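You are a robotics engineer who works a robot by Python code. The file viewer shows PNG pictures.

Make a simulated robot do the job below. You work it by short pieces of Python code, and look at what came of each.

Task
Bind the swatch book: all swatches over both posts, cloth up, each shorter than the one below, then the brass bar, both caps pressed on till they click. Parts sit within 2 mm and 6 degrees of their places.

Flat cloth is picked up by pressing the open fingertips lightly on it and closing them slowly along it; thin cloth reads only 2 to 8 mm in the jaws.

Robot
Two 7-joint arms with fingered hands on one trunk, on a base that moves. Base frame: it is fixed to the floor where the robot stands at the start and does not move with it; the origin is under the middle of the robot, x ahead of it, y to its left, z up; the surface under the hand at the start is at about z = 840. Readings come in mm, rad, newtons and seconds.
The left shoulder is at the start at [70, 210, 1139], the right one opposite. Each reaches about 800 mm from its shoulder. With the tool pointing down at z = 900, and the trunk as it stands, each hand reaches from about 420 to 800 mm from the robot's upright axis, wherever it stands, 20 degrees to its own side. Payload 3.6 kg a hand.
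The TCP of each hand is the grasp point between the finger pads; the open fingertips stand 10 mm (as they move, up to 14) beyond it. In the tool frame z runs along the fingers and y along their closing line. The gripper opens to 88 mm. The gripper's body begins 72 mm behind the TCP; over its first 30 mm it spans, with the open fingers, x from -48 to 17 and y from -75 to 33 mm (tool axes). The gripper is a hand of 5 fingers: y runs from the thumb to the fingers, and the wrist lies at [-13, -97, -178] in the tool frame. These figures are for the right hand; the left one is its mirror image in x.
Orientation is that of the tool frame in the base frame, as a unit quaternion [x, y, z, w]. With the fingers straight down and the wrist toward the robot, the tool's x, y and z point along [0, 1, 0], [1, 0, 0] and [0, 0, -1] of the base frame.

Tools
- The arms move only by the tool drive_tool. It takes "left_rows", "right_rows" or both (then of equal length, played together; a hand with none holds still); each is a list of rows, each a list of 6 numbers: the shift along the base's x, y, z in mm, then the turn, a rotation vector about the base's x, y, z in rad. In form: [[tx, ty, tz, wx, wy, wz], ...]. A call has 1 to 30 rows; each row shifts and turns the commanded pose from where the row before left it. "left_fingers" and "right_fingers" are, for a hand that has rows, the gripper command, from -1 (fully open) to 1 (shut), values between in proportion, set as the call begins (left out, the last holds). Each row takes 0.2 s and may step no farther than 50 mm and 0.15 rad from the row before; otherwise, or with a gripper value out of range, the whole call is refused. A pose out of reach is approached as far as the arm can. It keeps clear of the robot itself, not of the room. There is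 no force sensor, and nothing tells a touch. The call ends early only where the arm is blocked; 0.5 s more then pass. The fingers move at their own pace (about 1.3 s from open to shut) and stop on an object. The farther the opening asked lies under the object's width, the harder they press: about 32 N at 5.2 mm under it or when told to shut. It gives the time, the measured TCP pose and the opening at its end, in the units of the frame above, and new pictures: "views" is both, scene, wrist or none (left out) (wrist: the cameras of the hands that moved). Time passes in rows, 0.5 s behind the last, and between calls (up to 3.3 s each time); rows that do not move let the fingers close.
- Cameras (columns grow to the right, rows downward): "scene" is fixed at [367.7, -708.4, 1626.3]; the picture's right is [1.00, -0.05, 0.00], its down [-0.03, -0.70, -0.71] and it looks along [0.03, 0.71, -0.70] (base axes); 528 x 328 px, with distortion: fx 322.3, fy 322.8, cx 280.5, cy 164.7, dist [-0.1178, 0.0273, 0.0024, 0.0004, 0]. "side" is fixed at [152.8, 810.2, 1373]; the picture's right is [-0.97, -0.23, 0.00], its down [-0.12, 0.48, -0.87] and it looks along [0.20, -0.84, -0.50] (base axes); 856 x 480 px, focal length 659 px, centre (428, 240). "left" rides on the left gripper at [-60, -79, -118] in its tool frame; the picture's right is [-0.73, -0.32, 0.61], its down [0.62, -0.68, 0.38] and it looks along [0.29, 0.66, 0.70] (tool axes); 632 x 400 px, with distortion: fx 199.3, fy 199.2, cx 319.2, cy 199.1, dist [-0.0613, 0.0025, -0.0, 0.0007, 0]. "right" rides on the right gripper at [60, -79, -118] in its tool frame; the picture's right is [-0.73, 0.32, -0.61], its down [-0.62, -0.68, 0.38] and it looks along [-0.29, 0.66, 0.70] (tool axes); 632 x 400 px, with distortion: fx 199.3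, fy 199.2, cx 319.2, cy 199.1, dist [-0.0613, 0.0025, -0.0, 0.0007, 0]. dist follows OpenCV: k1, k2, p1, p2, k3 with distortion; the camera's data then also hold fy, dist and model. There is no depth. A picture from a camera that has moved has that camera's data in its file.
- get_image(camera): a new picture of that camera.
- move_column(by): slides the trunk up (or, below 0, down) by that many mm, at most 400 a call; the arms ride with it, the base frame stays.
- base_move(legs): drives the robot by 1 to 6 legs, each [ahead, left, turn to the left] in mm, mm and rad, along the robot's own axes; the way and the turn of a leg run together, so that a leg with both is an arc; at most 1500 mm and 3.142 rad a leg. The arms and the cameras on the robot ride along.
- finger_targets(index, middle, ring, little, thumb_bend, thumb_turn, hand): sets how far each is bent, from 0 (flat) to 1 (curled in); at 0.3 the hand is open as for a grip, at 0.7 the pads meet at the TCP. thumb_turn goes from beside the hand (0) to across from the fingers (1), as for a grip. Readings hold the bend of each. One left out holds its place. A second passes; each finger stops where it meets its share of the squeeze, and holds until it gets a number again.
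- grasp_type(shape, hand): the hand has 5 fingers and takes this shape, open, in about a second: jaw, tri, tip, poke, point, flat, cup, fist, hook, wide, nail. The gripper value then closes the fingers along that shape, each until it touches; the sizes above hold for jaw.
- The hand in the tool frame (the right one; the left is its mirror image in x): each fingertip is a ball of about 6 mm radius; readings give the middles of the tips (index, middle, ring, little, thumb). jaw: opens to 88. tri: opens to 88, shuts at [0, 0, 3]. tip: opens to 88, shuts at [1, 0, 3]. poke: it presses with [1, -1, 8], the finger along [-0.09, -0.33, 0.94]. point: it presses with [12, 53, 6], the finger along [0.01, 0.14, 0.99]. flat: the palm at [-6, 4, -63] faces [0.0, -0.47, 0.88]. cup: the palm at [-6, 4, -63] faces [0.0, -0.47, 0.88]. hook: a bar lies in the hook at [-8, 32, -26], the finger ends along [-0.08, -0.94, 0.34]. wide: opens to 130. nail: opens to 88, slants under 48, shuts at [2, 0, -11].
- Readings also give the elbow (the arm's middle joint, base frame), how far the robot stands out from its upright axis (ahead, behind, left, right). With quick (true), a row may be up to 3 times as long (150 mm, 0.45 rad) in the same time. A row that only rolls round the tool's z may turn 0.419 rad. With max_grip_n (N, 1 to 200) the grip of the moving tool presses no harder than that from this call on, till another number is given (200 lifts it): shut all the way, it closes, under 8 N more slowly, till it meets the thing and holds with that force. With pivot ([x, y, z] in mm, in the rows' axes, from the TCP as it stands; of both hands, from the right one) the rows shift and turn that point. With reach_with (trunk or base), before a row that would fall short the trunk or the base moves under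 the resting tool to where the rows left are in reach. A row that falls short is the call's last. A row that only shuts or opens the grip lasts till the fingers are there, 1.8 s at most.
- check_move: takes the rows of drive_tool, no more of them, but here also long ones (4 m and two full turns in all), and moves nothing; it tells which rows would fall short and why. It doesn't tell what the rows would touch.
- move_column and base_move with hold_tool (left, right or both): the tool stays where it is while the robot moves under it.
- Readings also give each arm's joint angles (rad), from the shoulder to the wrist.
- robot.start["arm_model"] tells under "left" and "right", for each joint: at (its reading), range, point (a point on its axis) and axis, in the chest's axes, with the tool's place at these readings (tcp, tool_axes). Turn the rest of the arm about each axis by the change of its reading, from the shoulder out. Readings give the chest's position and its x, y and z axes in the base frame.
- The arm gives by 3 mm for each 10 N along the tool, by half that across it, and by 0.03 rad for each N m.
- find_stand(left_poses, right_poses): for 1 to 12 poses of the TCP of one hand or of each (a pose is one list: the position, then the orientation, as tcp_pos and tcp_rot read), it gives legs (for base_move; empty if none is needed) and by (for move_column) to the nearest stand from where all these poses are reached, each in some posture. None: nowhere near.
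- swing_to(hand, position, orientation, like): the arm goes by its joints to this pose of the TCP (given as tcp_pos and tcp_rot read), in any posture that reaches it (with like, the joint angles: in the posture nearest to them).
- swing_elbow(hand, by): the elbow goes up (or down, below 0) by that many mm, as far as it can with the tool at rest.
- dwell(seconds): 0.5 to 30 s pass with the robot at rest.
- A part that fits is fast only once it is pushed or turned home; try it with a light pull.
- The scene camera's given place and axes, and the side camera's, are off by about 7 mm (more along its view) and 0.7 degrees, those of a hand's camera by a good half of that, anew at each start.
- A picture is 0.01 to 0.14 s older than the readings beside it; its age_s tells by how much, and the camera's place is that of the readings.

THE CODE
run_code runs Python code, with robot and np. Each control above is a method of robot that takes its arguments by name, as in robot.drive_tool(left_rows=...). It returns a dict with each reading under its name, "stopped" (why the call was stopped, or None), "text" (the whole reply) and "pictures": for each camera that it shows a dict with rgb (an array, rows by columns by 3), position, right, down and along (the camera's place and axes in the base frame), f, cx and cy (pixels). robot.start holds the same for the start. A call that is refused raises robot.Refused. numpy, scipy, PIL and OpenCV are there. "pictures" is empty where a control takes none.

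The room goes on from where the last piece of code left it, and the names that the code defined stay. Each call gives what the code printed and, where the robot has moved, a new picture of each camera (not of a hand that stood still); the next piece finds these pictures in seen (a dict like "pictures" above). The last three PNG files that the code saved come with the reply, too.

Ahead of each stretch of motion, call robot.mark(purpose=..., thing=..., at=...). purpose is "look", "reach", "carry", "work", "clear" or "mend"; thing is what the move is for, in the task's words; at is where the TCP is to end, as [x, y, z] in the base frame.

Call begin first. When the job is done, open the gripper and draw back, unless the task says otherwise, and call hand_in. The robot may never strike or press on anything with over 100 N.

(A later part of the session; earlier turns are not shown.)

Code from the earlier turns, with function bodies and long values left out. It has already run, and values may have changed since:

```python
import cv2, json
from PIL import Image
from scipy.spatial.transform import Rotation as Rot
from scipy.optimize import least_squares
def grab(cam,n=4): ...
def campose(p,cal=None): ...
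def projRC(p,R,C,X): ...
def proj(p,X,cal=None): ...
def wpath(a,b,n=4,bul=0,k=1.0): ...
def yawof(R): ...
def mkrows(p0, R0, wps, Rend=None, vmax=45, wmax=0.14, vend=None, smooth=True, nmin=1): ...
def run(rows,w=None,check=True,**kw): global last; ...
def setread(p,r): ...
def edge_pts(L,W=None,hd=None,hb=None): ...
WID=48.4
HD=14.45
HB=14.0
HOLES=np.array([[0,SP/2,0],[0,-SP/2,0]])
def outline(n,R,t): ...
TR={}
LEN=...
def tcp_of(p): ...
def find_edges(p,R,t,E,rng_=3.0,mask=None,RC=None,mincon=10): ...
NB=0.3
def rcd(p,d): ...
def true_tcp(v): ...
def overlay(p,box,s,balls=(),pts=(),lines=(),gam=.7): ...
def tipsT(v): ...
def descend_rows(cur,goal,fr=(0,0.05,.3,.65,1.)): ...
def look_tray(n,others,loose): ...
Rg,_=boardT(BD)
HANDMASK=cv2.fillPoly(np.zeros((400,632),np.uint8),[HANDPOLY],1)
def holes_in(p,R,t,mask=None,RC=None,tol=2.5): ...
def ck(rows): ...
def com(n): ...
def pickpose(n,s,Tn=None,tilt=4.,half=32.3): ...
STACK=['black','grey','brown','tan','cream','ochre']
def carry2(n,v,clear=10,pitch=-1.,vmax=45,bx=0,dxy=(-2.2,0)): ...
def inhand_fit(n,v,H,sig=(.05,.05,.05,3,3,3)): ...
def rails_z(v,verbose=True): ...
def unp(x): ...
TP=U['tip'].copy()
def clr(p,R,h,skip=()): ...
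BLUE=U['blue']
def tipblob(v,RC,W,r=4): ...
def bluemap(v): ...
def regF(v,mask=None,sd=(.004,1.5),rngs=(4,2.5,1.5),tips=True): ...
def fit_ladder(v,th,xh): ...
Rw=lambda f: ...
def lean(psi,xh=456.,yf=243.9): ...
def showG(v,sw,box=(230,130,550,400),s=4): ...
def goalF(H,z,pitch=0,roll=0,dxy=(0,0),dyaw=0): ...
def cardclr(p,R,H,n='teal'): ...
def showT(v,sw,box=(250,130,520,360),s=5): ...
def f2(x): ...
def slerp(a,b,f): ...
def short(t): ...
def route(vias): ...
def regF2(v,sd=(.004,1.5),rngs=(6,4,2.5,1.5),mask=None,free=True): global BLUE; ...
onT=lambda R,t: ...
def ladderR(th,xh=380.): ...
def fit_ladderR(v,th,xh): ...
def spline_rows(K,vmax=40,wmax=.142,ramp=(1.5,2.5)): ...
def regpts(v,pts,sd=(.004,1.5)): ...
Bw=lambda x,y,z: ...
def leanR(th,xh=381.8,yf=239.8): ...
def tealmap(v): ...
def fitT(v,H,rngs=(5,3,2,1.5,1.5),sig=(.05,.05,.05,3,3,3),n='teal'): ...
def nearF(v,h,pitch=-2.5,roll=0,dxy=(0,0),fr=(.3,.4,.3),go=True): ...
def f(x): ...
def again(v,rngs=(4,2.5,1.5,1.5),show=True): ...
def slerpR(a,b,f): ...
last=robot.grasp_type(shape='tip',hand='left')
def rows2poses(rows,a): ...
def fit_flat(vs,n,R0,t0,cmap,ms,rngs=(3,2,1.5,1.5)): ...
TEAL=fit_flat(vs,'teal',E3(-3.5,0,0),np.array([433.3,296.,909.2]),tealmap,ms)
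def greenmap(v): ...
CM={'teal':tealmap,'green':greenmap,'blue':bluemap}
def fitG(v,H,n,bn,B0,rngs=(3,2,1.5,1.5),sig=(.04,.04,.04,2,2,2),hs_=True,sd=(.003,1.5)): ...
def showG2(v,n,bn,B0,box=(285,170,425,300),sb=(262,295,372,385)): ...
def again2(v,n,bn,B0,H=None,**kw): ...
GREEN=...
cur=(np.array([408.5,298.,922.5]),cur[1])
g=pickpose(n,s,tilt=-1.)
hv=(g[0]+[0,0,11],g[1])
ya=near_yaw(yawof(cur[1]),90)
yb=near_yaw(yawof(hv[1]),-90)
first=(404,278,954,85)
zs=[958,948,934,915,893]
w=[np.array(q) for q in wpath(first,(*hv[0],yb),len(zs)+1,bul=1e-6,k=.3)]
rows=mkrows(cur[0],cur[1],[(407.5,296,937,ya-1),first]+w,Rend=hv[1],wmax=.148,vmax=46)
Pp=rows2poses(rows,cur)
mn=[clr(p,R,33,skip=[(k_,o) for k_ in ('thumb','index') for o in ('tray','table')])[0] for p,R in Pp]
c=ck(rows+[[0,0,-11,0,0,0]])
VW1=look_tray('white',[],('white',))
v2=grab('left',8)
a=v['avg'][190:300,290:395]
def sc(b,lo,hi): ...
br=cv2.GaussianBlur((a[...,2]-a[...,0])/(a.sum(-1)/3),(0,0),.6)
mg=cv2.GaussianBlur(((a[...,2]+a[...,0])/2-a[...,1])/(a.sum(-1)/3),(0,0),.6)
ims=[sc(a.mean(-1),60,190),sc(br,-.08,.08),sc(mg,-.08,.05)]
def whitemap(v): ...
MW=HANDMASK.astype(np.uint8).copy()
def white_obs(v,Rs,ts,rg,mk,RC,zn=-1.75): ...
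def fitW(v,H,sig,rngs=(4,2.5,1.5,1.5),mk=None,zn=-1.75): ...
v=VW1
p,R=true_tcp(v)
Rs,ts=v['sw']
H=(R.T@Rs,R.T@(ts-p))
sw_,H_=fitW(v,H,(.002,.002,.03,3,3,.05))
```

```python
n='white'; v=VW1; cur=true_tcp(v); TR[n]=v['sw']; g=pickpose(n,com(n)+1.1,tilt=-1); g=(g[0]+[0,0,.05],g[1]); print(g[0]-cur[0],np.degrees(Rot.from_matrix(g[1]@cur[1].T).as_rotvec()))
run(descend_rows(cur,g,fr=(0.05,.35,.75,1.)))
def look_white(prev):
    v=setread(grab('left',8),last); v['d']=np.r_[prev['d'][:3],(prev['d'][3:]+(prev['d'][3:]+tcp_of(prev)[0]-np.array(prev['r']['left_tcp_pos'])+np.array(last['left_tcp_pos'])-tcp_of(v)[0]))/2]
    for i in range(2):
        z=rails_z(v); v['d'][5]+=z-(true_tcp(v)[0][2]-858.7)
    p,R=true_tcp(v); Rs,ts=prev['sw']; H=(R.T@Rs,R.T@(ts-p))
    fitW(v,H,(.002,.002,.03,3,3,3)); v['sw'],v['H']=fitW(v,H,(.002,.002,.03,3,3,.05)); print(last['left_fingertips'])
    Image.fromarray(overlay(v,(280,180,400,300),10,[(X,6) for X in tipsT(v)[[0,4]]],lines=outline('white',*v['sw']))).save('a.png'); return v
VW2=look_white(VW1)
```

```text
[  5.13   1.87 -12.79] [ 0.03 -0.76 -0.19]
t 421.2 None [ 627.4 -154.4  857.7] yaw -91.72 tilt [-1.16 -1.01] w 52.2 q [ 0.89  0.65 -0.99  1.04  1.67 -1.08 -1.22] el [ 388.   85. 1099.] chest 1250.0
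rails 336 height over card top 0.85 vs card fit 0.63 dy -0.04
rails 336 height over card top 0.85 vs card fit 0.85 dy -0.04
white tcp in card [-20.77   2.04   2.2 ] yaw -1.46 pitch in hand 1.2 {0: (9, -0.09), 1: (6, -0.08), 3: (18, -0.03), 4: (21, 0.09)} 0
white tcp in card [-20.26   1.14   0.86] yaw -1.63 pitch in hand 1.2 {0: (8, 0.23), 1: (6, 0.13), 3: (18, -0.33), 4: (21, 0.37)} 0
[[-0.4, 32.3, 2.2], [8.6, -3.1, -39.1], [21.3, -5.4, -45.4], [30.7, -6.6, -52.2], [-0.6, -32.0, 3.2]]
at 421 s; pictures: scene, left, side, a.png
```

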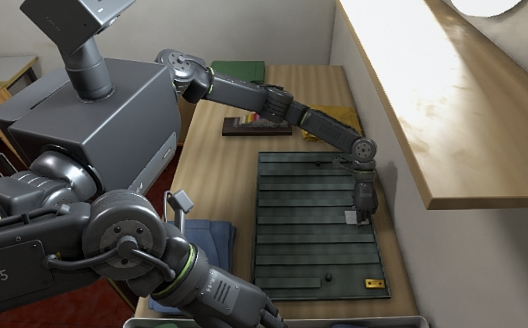

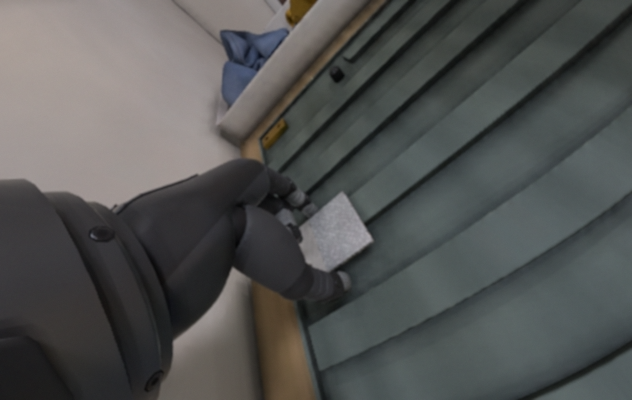

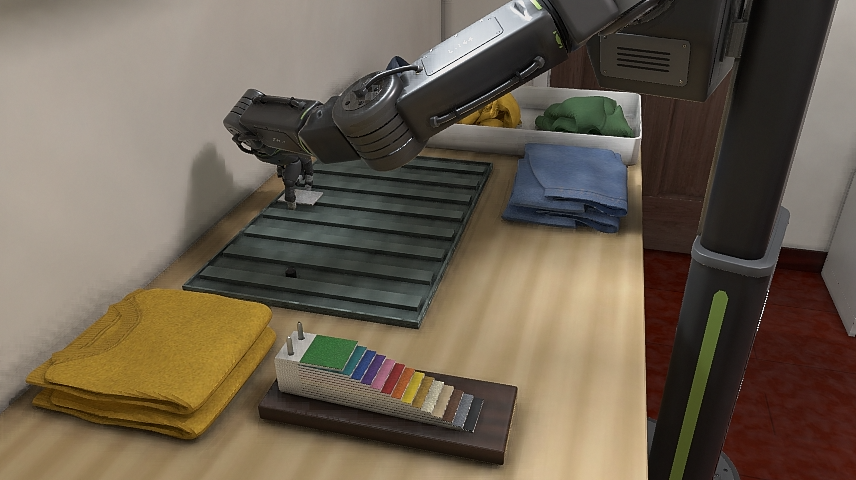

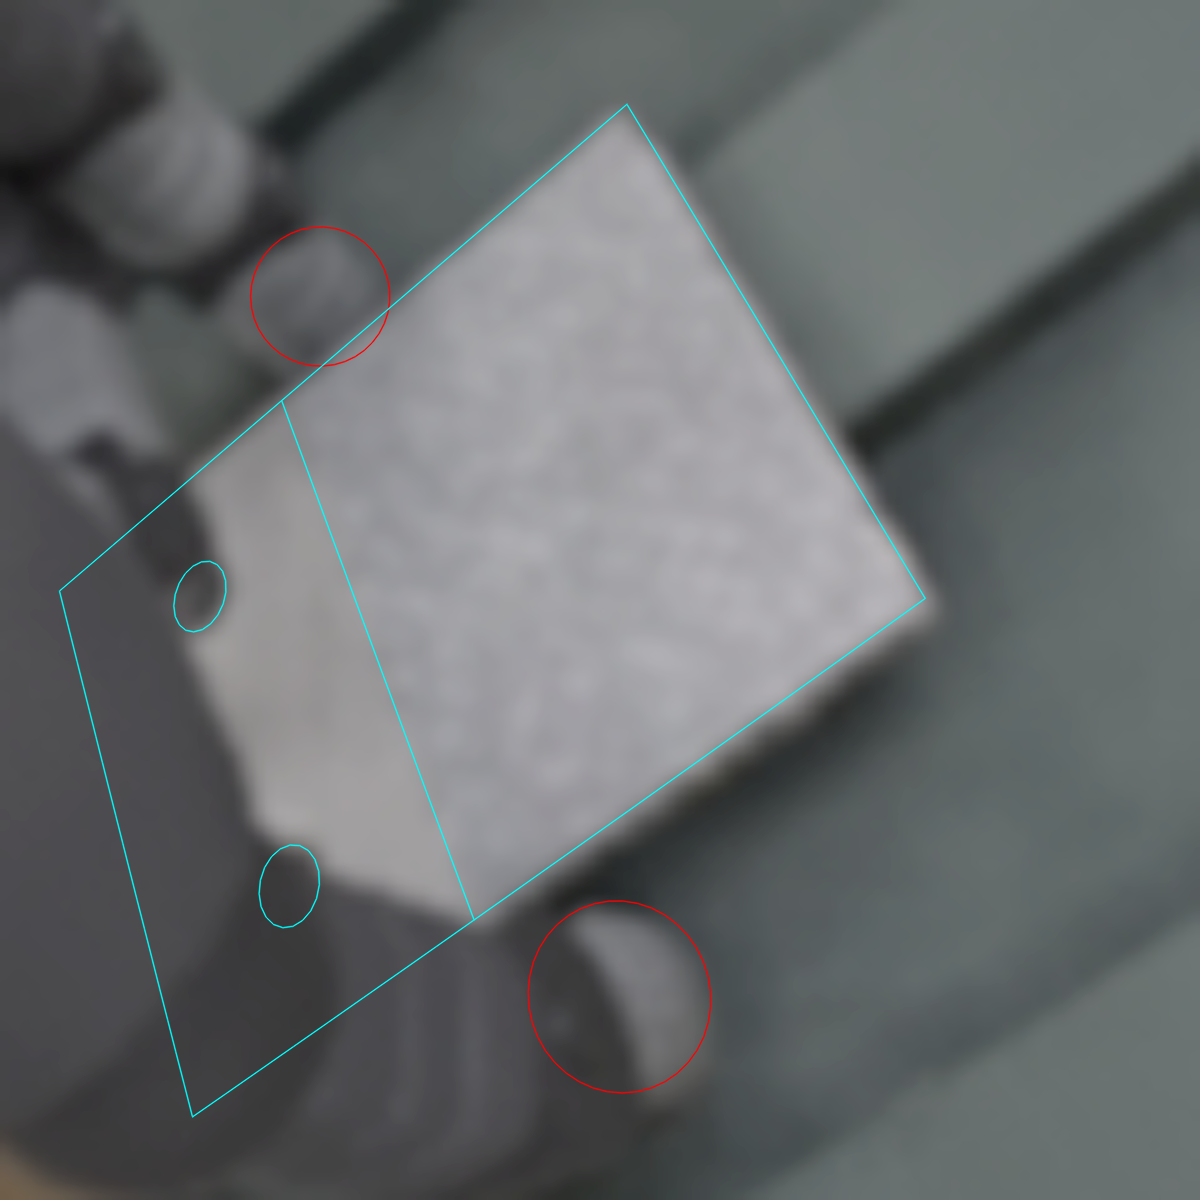

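```python
run([[0,0,0,0,0,0]],w=39,max_grip_n=14)
VW3=look_white(VW2); fitW(VW3,VW3['H'],(.04,.04,.03,3,3,.3))
```

```text
t 422.4 None [ 627.3 -154.3  857.6] yaw -91.72 tilt [-1.05 -1.02] w 41.1 q [ 0.89  0.65 -0.99  1.04  1.67 -1.08 -1.22] el [ 388.   85. 1099.] chest 1250.0
rails 336 height over card top 0.84 vs card fit 0.79 dy 0.01
rails 336 height over card top 0.84 vs card fit 0.84 dy 0.01
white tcp in card [-20.16   0.86   1.77] yaw -3.02 pitch in hand 1.2 {0: (8, -0.1), 1: (6, -0.11), 3: (17, -0.04), 4: (21, 0.07)} 0
white tcp in card [-19.8    0.28   0.87] yaw -3.10 pitch in hand 1.3 {0: (8, 0.17), 1: (6, 0.05), 3: (17, -0.24), 4: (21, 0.25)} 0
[[-1.5, 26.8, 3.2], [8.3, -2.1, -44.9], [20.1, -5.6, -49.2], [30.6, -7.0, -54.7], [-0.2, -27.9, 1.8]]
white tcp in card [-19.82   0.15   1.04] yaw -3.00 pitch in hand 2.4 {0: (8, -0.03), 1: (6, 0.06), 3: (17, -0.07), 4: (21, 0.09)} 0
at 422 s; pictures: scene, left, side, a.png
```

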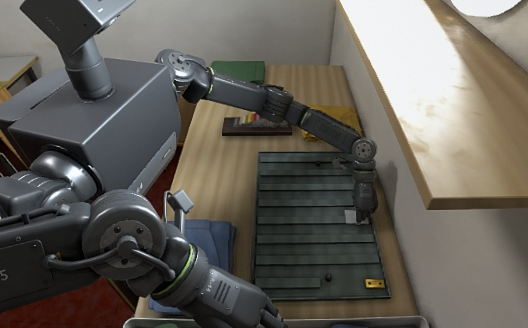

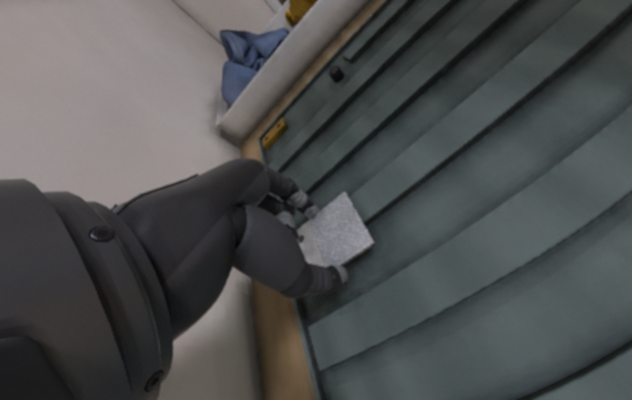

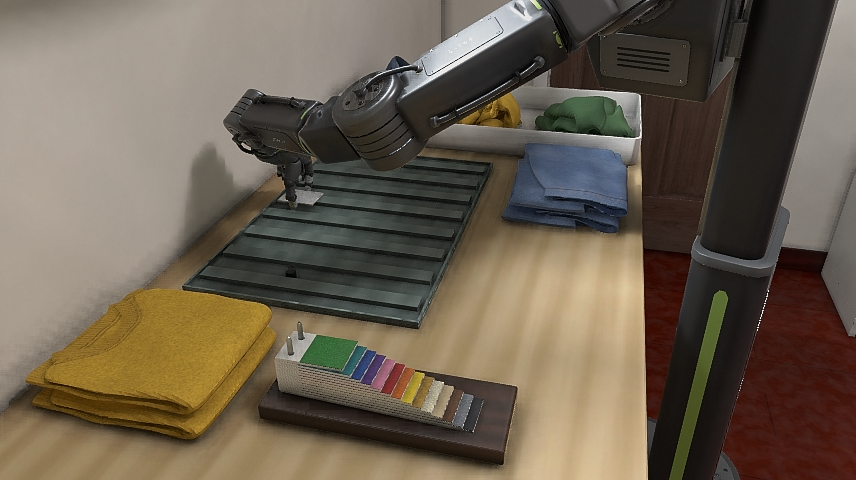

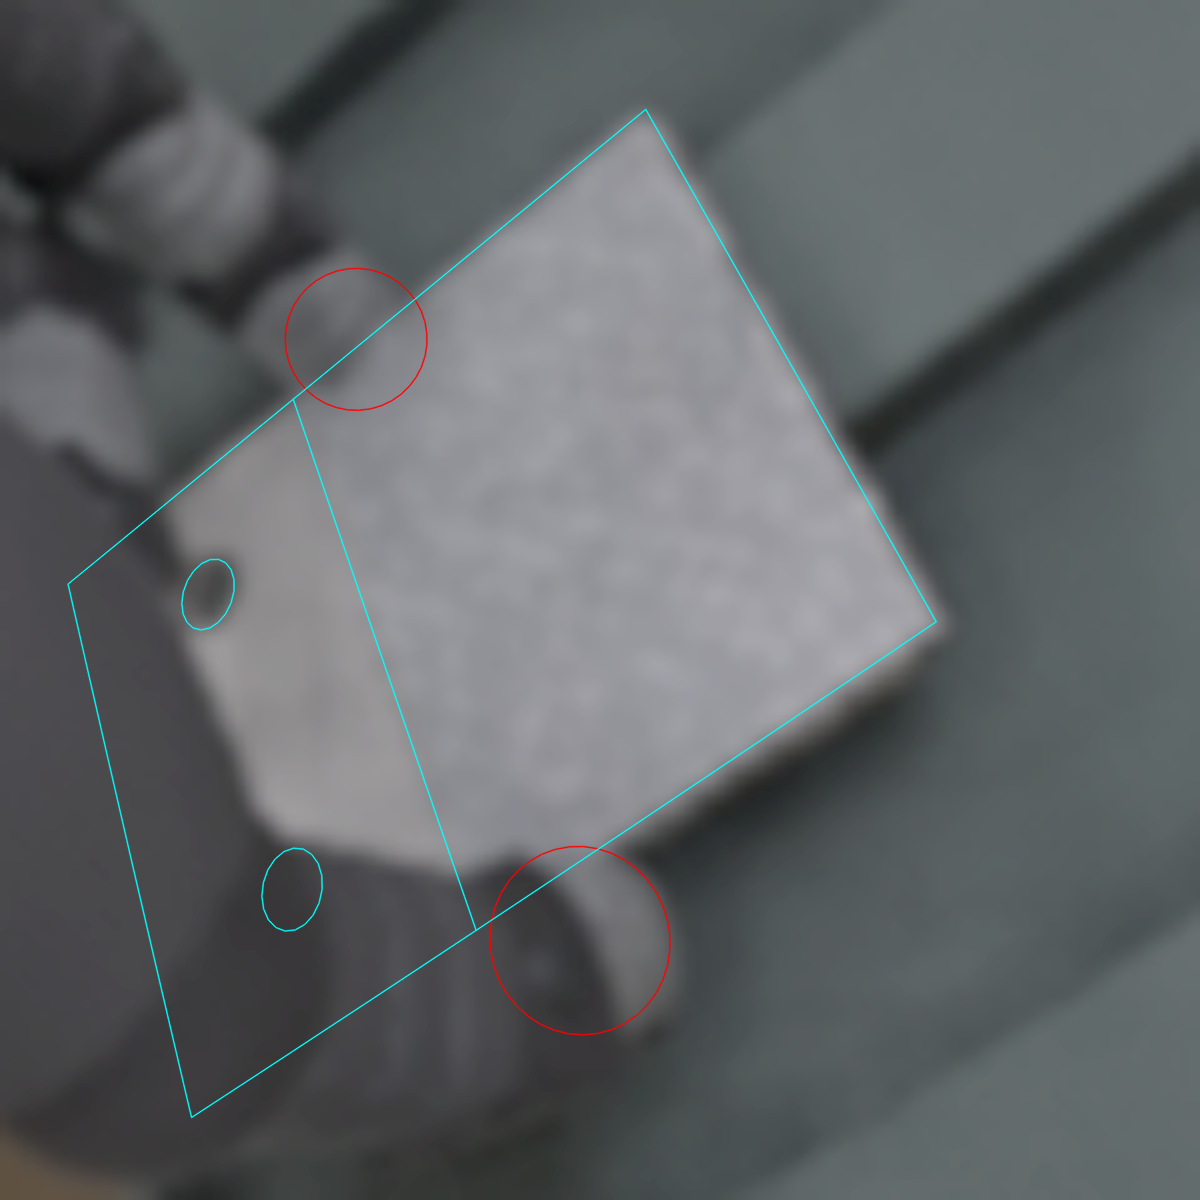

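```python
GREEN=fit_flat(VW1['vs'],'green',GREEN[0],GREEN[1],greenmap,np.zeros((480,856),np.uint8))
VW4=carry2('white',VW3,dxy=(-2.2,.6))
```

```text
green 104 yaw -1.47 [432.74 296.51 912.75]
[411.61 296.21 949.15] -90.0 [-1.02 -0.25  0.  ] 14 (10.0, array([412., 296., 949.])) OK
t 425.9 None [411.9 294.8 948.8] yaw -90.11 tilt [-0.92 -0.34] w 40.3 q [ 0.44  1.84 -1.3   1.32  2.79 -1.23 -2.29] el [ 214.  289. 1296.] chest 1249.0
[[-0.5, 27.2, 2.8], [8.8, -1.7, -49.2], [21.1, -3.7, -55.3], [30.8, -5.0, -60.0], [-0.2, -27.9, 1.8]]
white score 58 (start -9) t [431.94 293.83 946.83] yaw -1.81 head up -2.62 roll 0.91 d [-0.02 -0.03 -0.01] [-0.17 -1.    0.58]
   tcp in swatch frame [-19.47  -0.56   0.52] pitch in hand 3.01 tips [[-19.1, -27.8, -1.3], [-13.4, 3.1, 50.0], [-1.5, 5.6, 56.7], [7.9, 7.3, 61.8], [-20.3, 27.2, -2.3]]
   off aim [-1.67 -1.04] height of underside over tips 8.9 yaw err -0.58
at 426 s; pictures: scene, left, side, a.png
```

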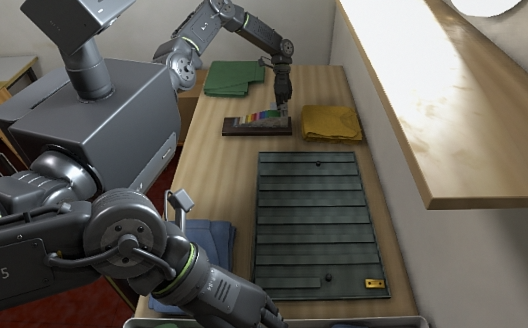

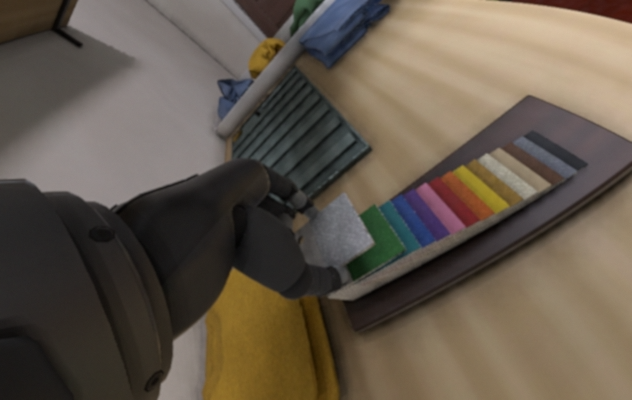

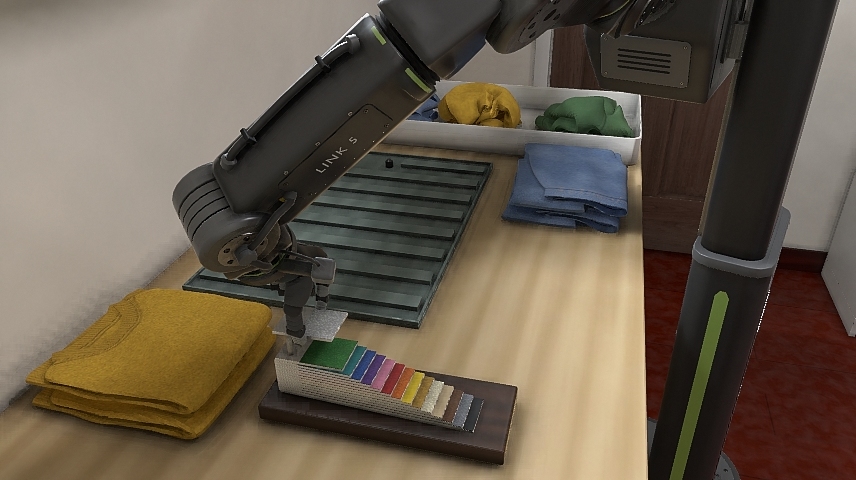

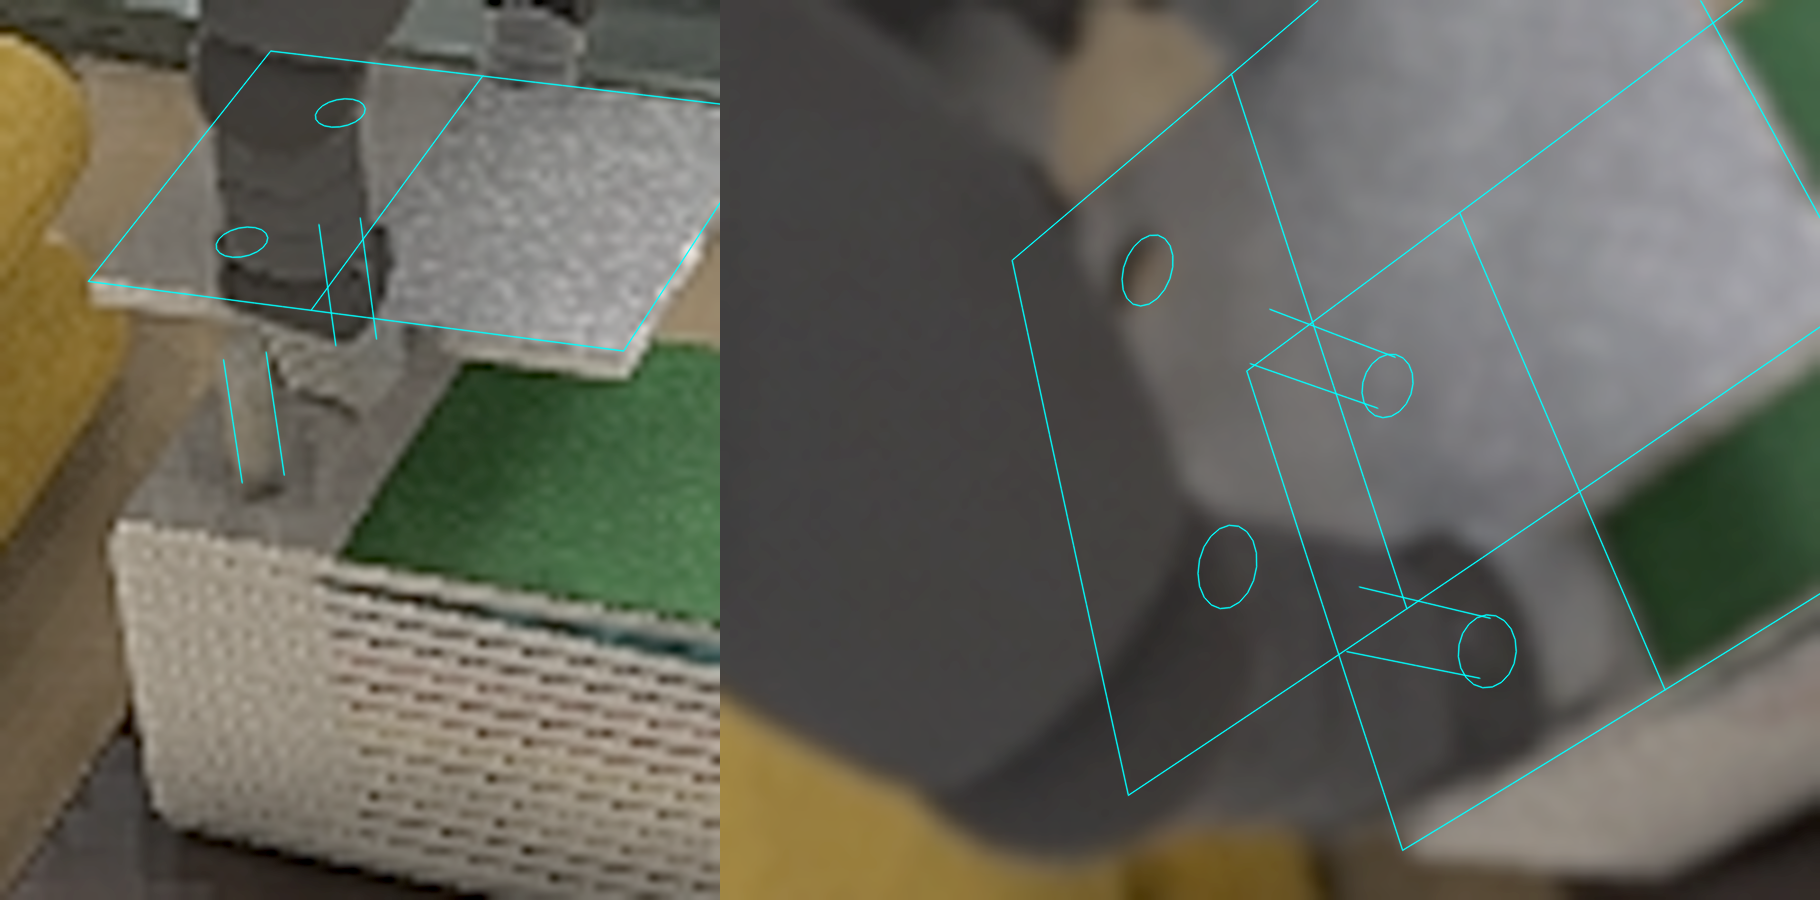

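```python
def fitWB(v,H,B0,rngs=(2.5,1.5,1.3),sig=(.03,.03,.03,1,.5,.4),sd=(.003,1.5),n='white',bn='green'):
    vs=v['vs']; d0=v['d'].copy(); sg=np.r_[sig,[sd[0]]*3,[sd[1]]*3]; x0=np.r_[np.zeros(6),d0]; x=x0.copy()
    def cp(x):
        v['d']=x[6:12]; p_,R_=true_tcp(v); Q=Rot.from_rotvec(x[:3]).as_matrix(); return Q@R_@H[0],p_+Q@(R_@H[1])+x[3:6]
    bp=lambda x:B0; RS=campose(vs); ms=np.zeros(vs['rgb'].shape[:2],np.uint8); mw=HANDMASK.astype(np.uint8); T=tipsT(v); p,R=true_tcp(v)
    for a,b,w_ in ((T[4],p+R@[0,-45,-60],21),(T[0],p+R@[0,38,-40],13)): cv2.line(ms,tuple(int(c) for c in proj(vs,a)),tuple(int(c) for c in proj(vs,b)),1,w_)
    E=edge_pts(LEN[n]); EB=edge_pts(LEN[bn]); EB=EB[np.isin(EB[:,4],(0,1,3,4))]
    for k_,rg in enumerate(rngs):
        D=[]; RC=rcd(v,x[6:12]); Rs,ts=cp(x)
        for vw_,C_,mk,w in ((v,RC,mw,.45),(vs,RS,ms,.5)):
            uv,nn,con,nr=find_edges(vw_,Rs,ts,E,rg,mk,C_,12); b=E[:,4]==3
            u2,_,_,_=find_edges(whitemap(vw_),Rs,ts,E,rg,mk,C_,10); uv[b]=u2[b] if vw_ is v else np.nan
            u3,_,_,_=find_edges(vw_,Rs,ts-Rs[:,2]*3.55,E,min(rg,1.5),mk,C_,16); q=nr&~b; uv[q]=u3[q]
            ok=np.isfinite(uv[:,0]); D.append((vw_,cp,np.c_[E[:,:2],np.where(q,-3.55,0)][ok],uv[ok],nn[ok],np.where(q,1.6*w,w)[ok],E[ok,4]))
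            if vw_ is vs: continue
            mb=mk.copy(); Pc=np.vstack(outline(n,Rs,ts)[:4]); cv2.fillPoly(mb,[cv2.convexHull(projRC(vw_,*C_,np.vstack([Pc,Pc-[0,0,4]])).astype(np.float32)).astype(np.int32)],1); mb=cv2.dilate(mb,np.ones((3,3),np.uint8))
            for bn_,B_ in ((bn,B0),('teal',TEAL),('blue',BLUE)):
                Eb=edge_pts(LEN[bn_]); Eb=Eb[np.isin(Eb[:,4],(0,1,3,4))]
                if bn_!=bn: Eb=Eb[(Eb[:,0]<HD-LEN[bn_]+8)]
                uv,nn,con,nr=find_edges(CM[bn_](vw_),*B_,Eb,rg,mb,C_,20); ok=np.isfinite(uv[:,0])
                D.append((vw_,(lambda x,B_=B_:B_),np.c_[Eb[ok,:2],np.zeros(ok.sum())],uv[ok],nn[ok],np.full(ok.sum(),w*(1.5 if bn_==bn else 3)),Eb[ok,4]))
        def res(x):
            C=lambda w_:rcd(v,x[6:12]) if w_ is v else RS; r=[]
            for w_,ps,X,uv,nn,s,kd in D: R_,t_=ps(x); r.append(((projRC(w_,*C(w_),X@R_.T+t_)-uv)*nn).sum(1))
            return r
        def f(x):
            r=np.concatenate([a/d[5] for a,d in zip(res(x),D)]); c=max(1,rg/1.5); return np.r_[(x-x0)/sg,np.sign(r)*c*np.sqrt(np.log1p((r/c)**2))]
        so=least_squares(f,x,x_scale=sg); x=so.x
    rr=res(x); Rs,ts=cp(x); v['d']=x[6:12].copy(); v['sw']=(Rs,ts); p,R=true_tcp(v); v['H']=(R.T@Rs,R.T@(ts-p))
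    e=Rot.from_matrix(Rg.T@Rs).as_euler('ZYX',degrees=True); c=ts-Rs[:,2]*1.75; sdv=np.sqrt(np.diag(np.linalg.inv(so.jac.T@so.jac)))
    print('off posts',(c[:2]-TP[:2]).round(2),'underside over tips %.1f'%(ts[2]-3.5-TP[2]),'yaw %.2f head up %.2f roll %.2f'%(e[0],-e[1],e[2])); print('  d',np.degrees(x[6:9]).round(2),x[9:12].round(2),sdv[9:].round(2),'tcp',p.round(1),'in card',((p-ts)@Rs).round(1))
    for d,r in zip(D,rr): print('    ',d[0]['name'],{int(k):(int((d[6]==k).sum()),round(float(np.median(r[d[6]==k])),2)) for k in np.unique(d[6])})
u=dict(VW4); u['d']=VW4['d']+[0,0,0,0,.8,.3]
fitWB(u,VW3['H'],GREEN); showG2(u,'white','green',GREEN,box=(285,180,425,310)); VW4n=u
```

```text
off posts [-2.07  0.27] underside over tips 11.4 yaw -0.34 head up -2.39 roll 0.12
  d [-0.02  0.07 -0.02] [-1.75  1.65  3.23] [0.15 0.24 0.34] tcp [410.9 296.5 950.9] in card [-20.5  -0.1   1.3]
     left {0: (8, -0.1), 1: (6, 0.06), 3: (17, -0.15), 4: (21, 0.14)}
     left {0: (14, 0.21), 1: (4, 1.02), 4: (21, 0.34)}
     left {0: (2, -0.26), 1: (2, 1.24), 4: (21, -0.22)}
     left {0: (2, -0.29), 1: (2, 0.3), 4: (11, -0.89)}
     side {0: (6, -0.12), 1: (7, 0.53), 2: (8, 0.2), 4: (21, 0.43), 5: (7, 0.63), 6: (6, -0.18)}
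at 426 s; pictures: a.png, b.png
```

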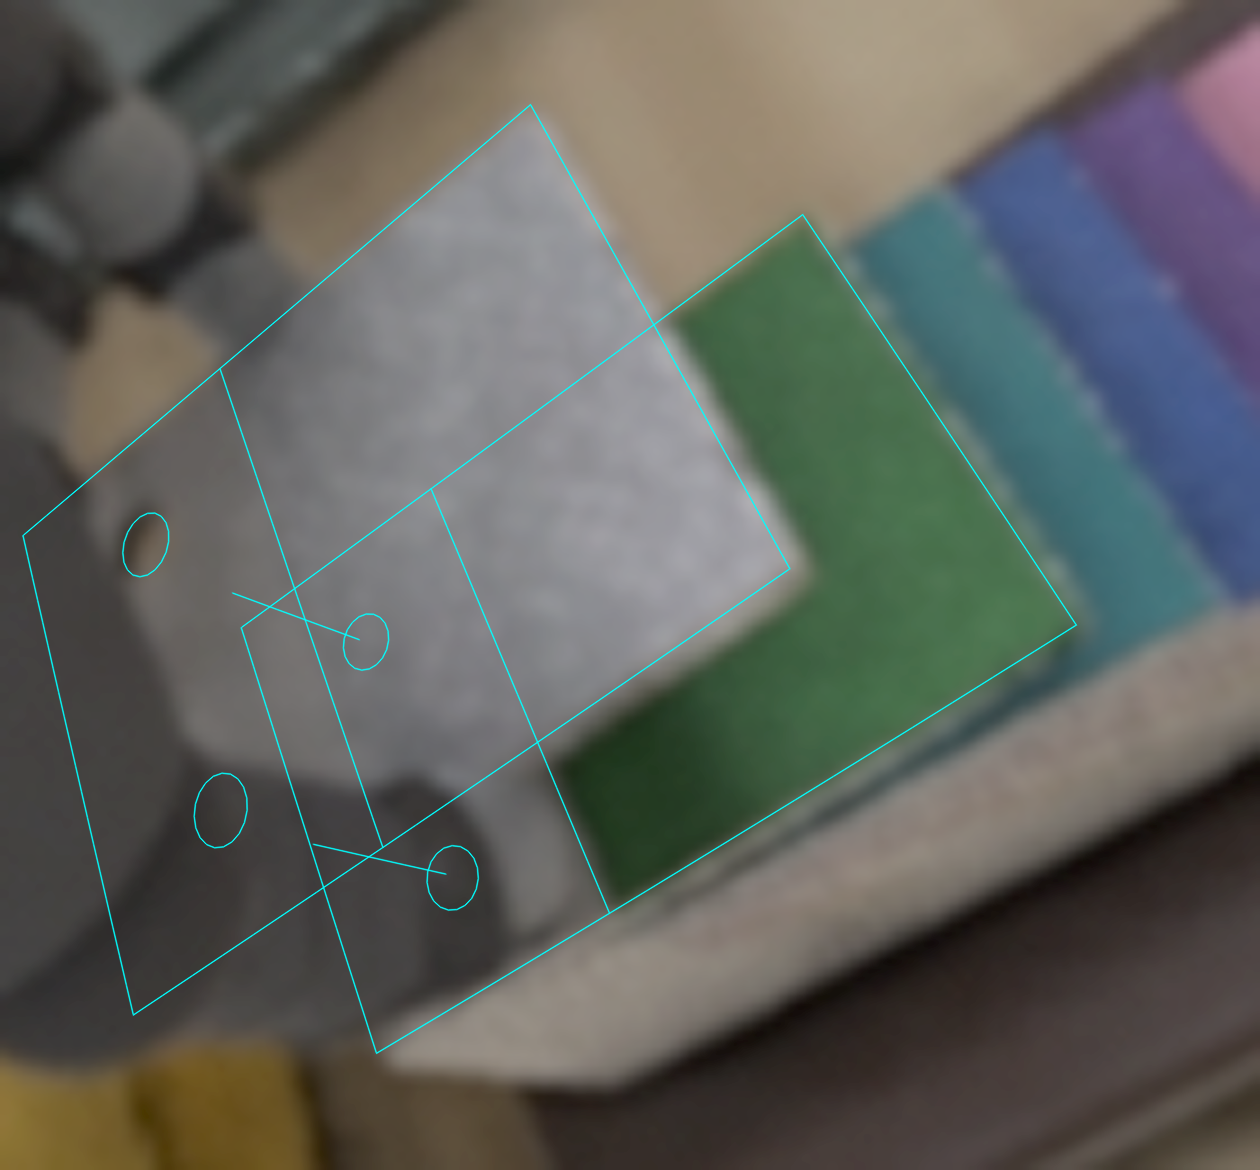

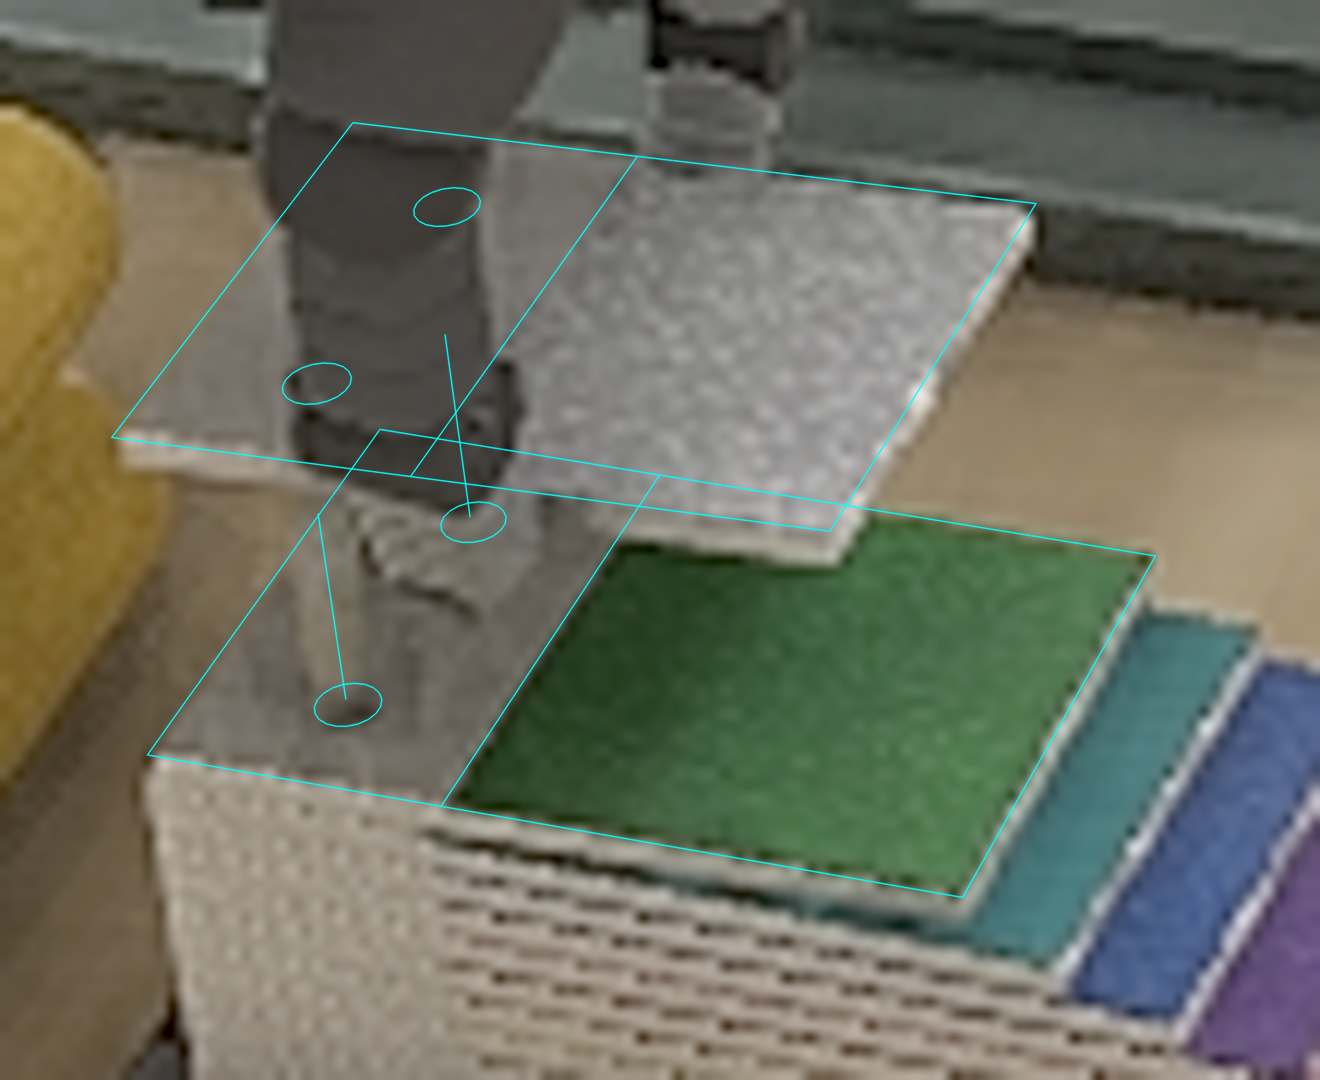

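```python
L_=[]
for k,x in list(globals().items()):
    if isinstance(x,dict) and 'sw' in x and 'r' in x and 'vs' in x and 'H' in x and k.startswith('V'):
        p,R=true_tcp(x)
        if abs(yawof(R)+90)<10 and R[2,2]<-.98 and p[1]>280 and p[2]<955:
            L_.append((x['r']['t'],k,p.round(1).tolist(),x['r']['left_tcp_pos'],x['sw'][1].round(1).tolist(),((p-x['sw'][1])@x['sw'][0]).round(1).tolist(),round(float(np.degrees(np.arcsin(x['sw'][0][2,0]))),1)))
for a in sorted(L_): print(a)
```

```text
(16.0, 'V7', [362.7, 294.4, 944.7], [361.9, 297.5, 944.4], [433.5, 295.0, 942.2], [-70.7, -2.2, 3.7], 1.0)
(17.3, 'V8', [361.5, 294.3, 931.9], [360.0, 296.0, 931.0], [432.0, 295.6, 928.3], [-70.2, 1.4, 7.6], 3.4)
(75.2, 'VR13', [437.7, 296.8, 944.4], [438.3, 298.7, 944.0], [431.6, 295.4, 942.2], [6.6, 0.7, -0.3], 21.7)
(76.6, 'VR14', [438.3, 296.1, 945.3], [439.1, 297.4, 944.4], [432.8, 295.7, 942.6], [6.0, 1.5, 0.4], 22.1)
(77.8, 'VR15', [437.9, 297.4, 944.4], [438.0, 300.3, 943.2], [432.7, 295.3, 941.5], [5.7, 2.5, 0.8], 21.7)
(79.4, 'VR16', [437.1, 296.6, 939.6], [436.9, 298.5, 939.4], [433.0, 294.8, 936.9], [4.6, 2.0, 1.1], 20.2)
(80.8, 'VR17', [439.3, 295.0, 930.0], [438.6, 298.2, 930.0], [433.6, 295.8, 890.4], [5.5, -37.7, -12.0], -0.1)
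(117.5, 'VR30', [371.3, 295.0, 947.7], [371.2, 296.5, 946.9], [432.3, 293.8, 955.7], [-61.5, -0.5, 1.0], 8.5)
(139.6, 'VT6', [352.9, 295.7, 929.7], [352.3, 297.4, 929.2], [433.8, 295.5, 929.9], [-80.9, -0.5, 1.5], 1.2)
(186.9, 'VY4', [371.8, 296.1, 949.9], [372.3, 298.9, 949.6], [436.1, 293.2, 948.4], [-64.4, 0.3, 0.9], -0.5)
(189.0, 'VY5', [368.8, 294.8, 928.8], [369.4, 296.4, 929.3], [432.3, 293.7, 934.4], [-63.8, 0.0, 0.3], 5.3)
(190.3, 'VY6', [369.1, 296.1, 923.9], [368.6, 299.1, 923.0], [433.4, 295.5, 920.8], [-64.4, -0.7, -0.1], -2.8)
(218.1, 'VR4', [383.1, 295.5, 949.0], [382.8, 295.9, 949.5], [437.2, 295.5, 947.1], [-54.2, -0.6, 1.0], -0.9)
(219.1, 'VR5', [379.2, 295.1, 943.3], [379.1, 296.6, 942.3], [432.8, 294.2, 940.9], [-53.7, -0.7, 1.1], -1.4)
(220.4, 'VR6', [379.0, 294.9, 929.5], [378.3, 296.3, 929.3], [432.9, 294.4, 931.7], [-53.9, -0.6, 1.1], 3.6)
(221.5, 'VR7', [379.6, 295.4, 927.6], [380.3, 298.1, 927.8], [432.9, 294.8, 923.1], [-53.5, -0.8, 0.9], -3.9)
(256.2, 'VP4', [386.7, 289.5, 951.0], [386.6, 292.1, 950.4], [435.0, 290.3, 947.6], [-48.3, -1.7, 2.2], -1.3)
(257.1, 'VP5', [384.5, 294.6, 942.8], [384.6, 296.9, 942.8], [432.8, 296.2, 940.0], [-48.3, -2.8, 1.6], -1.3)
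(258.4, 'VP6', [384.7, 295.0, 929.5], [384.0, 298.2, 929.5], [432.6, 296.3, 934.9], [-48.1, -2.7, 1.8], 8.6)
(259.3, 'VP7', [385.4, 293.5, 927.6], [385.3, 295.9, 927.4], [433.0, 296.9, 923.0], [-47.8, -3.2, 1.5], -3.7)
(291.7, 'VB4', [394.2, 292.0, 949.5], [395.4, 293.8, 948.8], [431.5, 292.0, 949.2], [-37.2, -1.3, 0.2], -0.2)
(292.6, 'VB5', [397.0, 294.3, 940.1], [397.8, 295.9, 939.1], [433.6, 294.0, 938.7], [-36.7, -1.2, 0.4], -1.6)
(294.1, 'VB6', [397.6, 293.9, 928.3], [397.5, 296.0, 928.0], [433.9, 294.7, 929.0], [-36.2, -1.1, 0.7], 2.2)
(295.0, 'VB7', [398.0, 295.0, 925.8], [397.8, 296.8, 924.4], [433.3, 295.3, 927.4], [-35.3, -0.7, 1.0], 4.1)
(309.2, 'VT5', [402.7, 294.6, 948.3], [402.4, 296.1, 947.8], [437.0, 296.4, 945.9], [-34.2, -2.6, 3.1], 0.8)
(425.9, 'VW4', [412.5, 293.9, 948.2], [411.9, 294.8, 948.8], [431.9, 293.8, 946.8], [-19.5, -0.6, 0.5], -2.6)
(425.9, 'VW4n', [410.9, 296.5, 950.9], [411.9, 294.8, 948.8], [431.3, 296.1, 948.8], [-20.5, -0.1, 1.3], -2.4)
at 426 s; pictures: none, as the robot has not moved
```

```python
def boardE():
    xs=np.arange(-232,24,4.); ys=np.arange(-44,45,3.)
    return {'far':np.array([[x,-48.6,0,-1,0] for x in xs]),'near':np.array([[x,48.6,0,1,0] for x in xs]),'tail':np.array([[-238.5,y,-1,0,0] for y in ys]),'head':np.array([[28.8,y,1,0,0] for y in ys])}
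def regB(v,sd=(.002,2.5),verbose=True,rngs=(4,2.5,1.5,1.5),extra_mask=None):
    d0=np.r_[0,0,0,(np.array(v['r']['left_tcp_pos'])+[0,-1.5,.7]-tcp_of(v)[0])*.7]; d=d0.copy(); sg=np.r_[[sd[0]]*3,[sd[1]]*3]; O=np.array([TP[0],TP[1],863.]); BE=boardE()
    for rg in rngs:
        RC=rcd(v,d); m=HANDMASK.astype(np.uint8).copy()
        pts=[np.array([[x,y,z] for x in (HD+2,HD-LEN[k]-2) for y in (-29,33) for z in (0,3.55*(i+1))])@Rg.T+O for i,k in enumerate(STACK)]
        if 'sw' in v: p,R=true_tcp(v); pts.append(np.array([[x,y,z] for x in (HD+2,v.get('L',-130)) for y in (-27,27) for z in (0,-4)])@v['sw'][0].T+v['sw'][1])
        for P in pts:
            if ((P-RC[1])@RC[0][:,2]).min()>10: cv2.fillPoly(m,[cv2.convexHull(projRC(v,*RC,P).astype(np.float32)).astype(np.int32)],1)
        D=[]
        for k,E in BE.items():
            c=(RC[1]-O)@Rg; nr=(c[:2]-E[0,:2])@E[0,2:4]>0
            for z in ((0,-21.4) if nr else (0,)):
                if nr and z==0 and k!='near': continue
                uv,nn,con,_=find_edges(v,Rg,O+[0,0,z],E,rg,m,RC,16 if not(nr and z==0) else 10); ok=np.isfinite(uv[:,0])
                D.append((k+str(int(z)),np.c_[E[ok,:2],np.full(ok.sum(),z)]@Rg.T+O,uv[ok],nn[ok],.7 if not nr else 1.2))
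        res=lambda d:[((projRC(v,*rcd(v,d),X)-uv)*nn).sum(1) if len(X) else np.zeros(0) for k,X,uv,nn,s in D]
        def f(d):
            r=np.concatenate([a/b[4] for a,b in zip(res(d),D)]); return np.r_[(d-d0)/sg,np.sign(r)*np.sqrt(np.log1p(r**2))]
        so=least_squares(f,d,x_scale=sg); d=so.x
    p=tcp_of(v)[0]+d[3:]
    if verbose: print(p.round(2),np.degrees(d[:3]).round(2),np.sqrt(np.diag(np.linalg.inv(so.jac.T@so.jac)))[3:].round(2),{b[0]:(len(a),round(float(np.median(a)),2)) for a,b in zip(res(d),D) if len(a)})
    return d,D
for k,nm in [('VT6','tan'),('VY6','yellow'),('VR5','red'),('VR6','red'),('VR7','red'),('VP7','purple'),('VB5','blue'),('VB6','blue'),('VB7','blue'),('VW4','white')]:
    x=dict(globals()[k]); x['L']=HD-LEN[nm]-2; print(k,true_tcp(x)[0].round(1),x['r']['left_tcp_pos'],end=' -> '); d,D=regB(x)
x['d']=d; Image.fromarray(overlay(x,(300,80,632,345),5,lines=[b[1] for b in D if len(b[1])>1])).save('a.png')
```

```text
VT6 [352.9 295.7 929.7] [352.3, 297.4, 929.2] -> [353.69 298.24 931.07] [ 0.03  0.05 -0.02] [0.33 0.18 0.36] {'far0': (9, 0.25), 'near0': (52, -0.3), 'near-21': (64, 0.34), 'tail0': (30, -0.04), 'head0': (3, -0.26)}
VY6 [369.1 296.1 923.9] [368.6, 299.1, 923.0] -> [370.8  299.2  925.93] [0.   0.11 0.1 ] [0.34 0.19 0.39] {'far0': (19, 0.32), 'near0': (48, -0.4), 'near-21': (64, 0.52), 'tail0': (30, -0.05), 'head0': (5, -0.82)}
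VR5 [379.2 295.1 943.3] [379.1, 296.6, 942.3] -> [380.7  297.43 945.96] [0.08 0.01 0.02] [0.38 0.21 0.52] {'far0': (22, 0.02), 'near0': (54, -0.5), 'near-21': (64, 0.47), 'tail0': (30, -0.01)}
VR6 [379.  294.9 929.5] [378.3, 296.3, 929.3] -> [380.3  297.13 931.  ] [0.03 0.09 0.06] [0.34 0.19 0.36] {'far0': (21, 0.27), 'near0': (55, -0.49), 'near-21': (64, 0.74), 'tail0': (30, -0.07), 'head0': (5, -0.78)}
VR7 [379.6 295.4 927.6] [380.3, 298.1, 927.8] -> [381.64 297.89 931.03] [0.1  0.02 0.04] [0.39 0.2  0.52] {'far0': (21, 0.01), 'near0': (55, -0.64), 'near-21': (64, 0.62), 'tail0': (30, -0.04)}
VP7 [385.4 293.5 927.6] [385.3, 295.9, 927.4] -> [387.22 295.77 930.28] [ 0.05  0.   -0.01] [0.38 0.18 0.49] {'far0': (23, 0.03), 'near0': (55, -0.33), 'near-21': (64, 0.32), 'tail0': (30, -0.04)}
VB5 [397.  294.3 940.1] [397.8, 295.9, 939.1] -> [398.73 296.18 941.83] [ 0.02  0.04 -0.05] [0.37 0.2  0.44] {'far0': (22, 0.14), 'near0': (62, -0.2), 'near-21': (64, 0.31), 'tail0': (30, -0.04), 'head0': (3, -0.88)}
VB6 [397.6 293.9 928.3] [397.5, 296.0, 928.0] -> [399.52 296.17 930.  ] [0.01 0.07 0.06] [0.34 0.18 0.39] {'far0': (21, 0.21), 'near0': (59, -0.23), 'near-21': (64, 0.4), 'tail0': (28, -0.06), 'head0': (4, -0.68)}
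VB7 [398.  295.  925.8] [397.8, 296.8, 924.4] -> [399.01 297.01 927.25] [0.02 0.08 0.07] [0.36 0.18 0.41] {'far0': (21, 0.27), 'near0': (60, -0.3), 'near-21': (64, 0.56), 'tail0': (30, -0.08), 'head0': (5, -0.9)}
VW4 [412.5 293.9 948.2] [411.9, 294.8, 948.8] -> [413.5  295.8  950.03] [0.03 0.03 0.01] [0.4  0.21 0.48] {'far0': (24, 0.13), 'near0': (61, -0.21), 'near-21': (63, 0.34), 'tail0': (27, -0.07), 'head0': (3, -1.06)}
at 426 s; pictures: a.png
```

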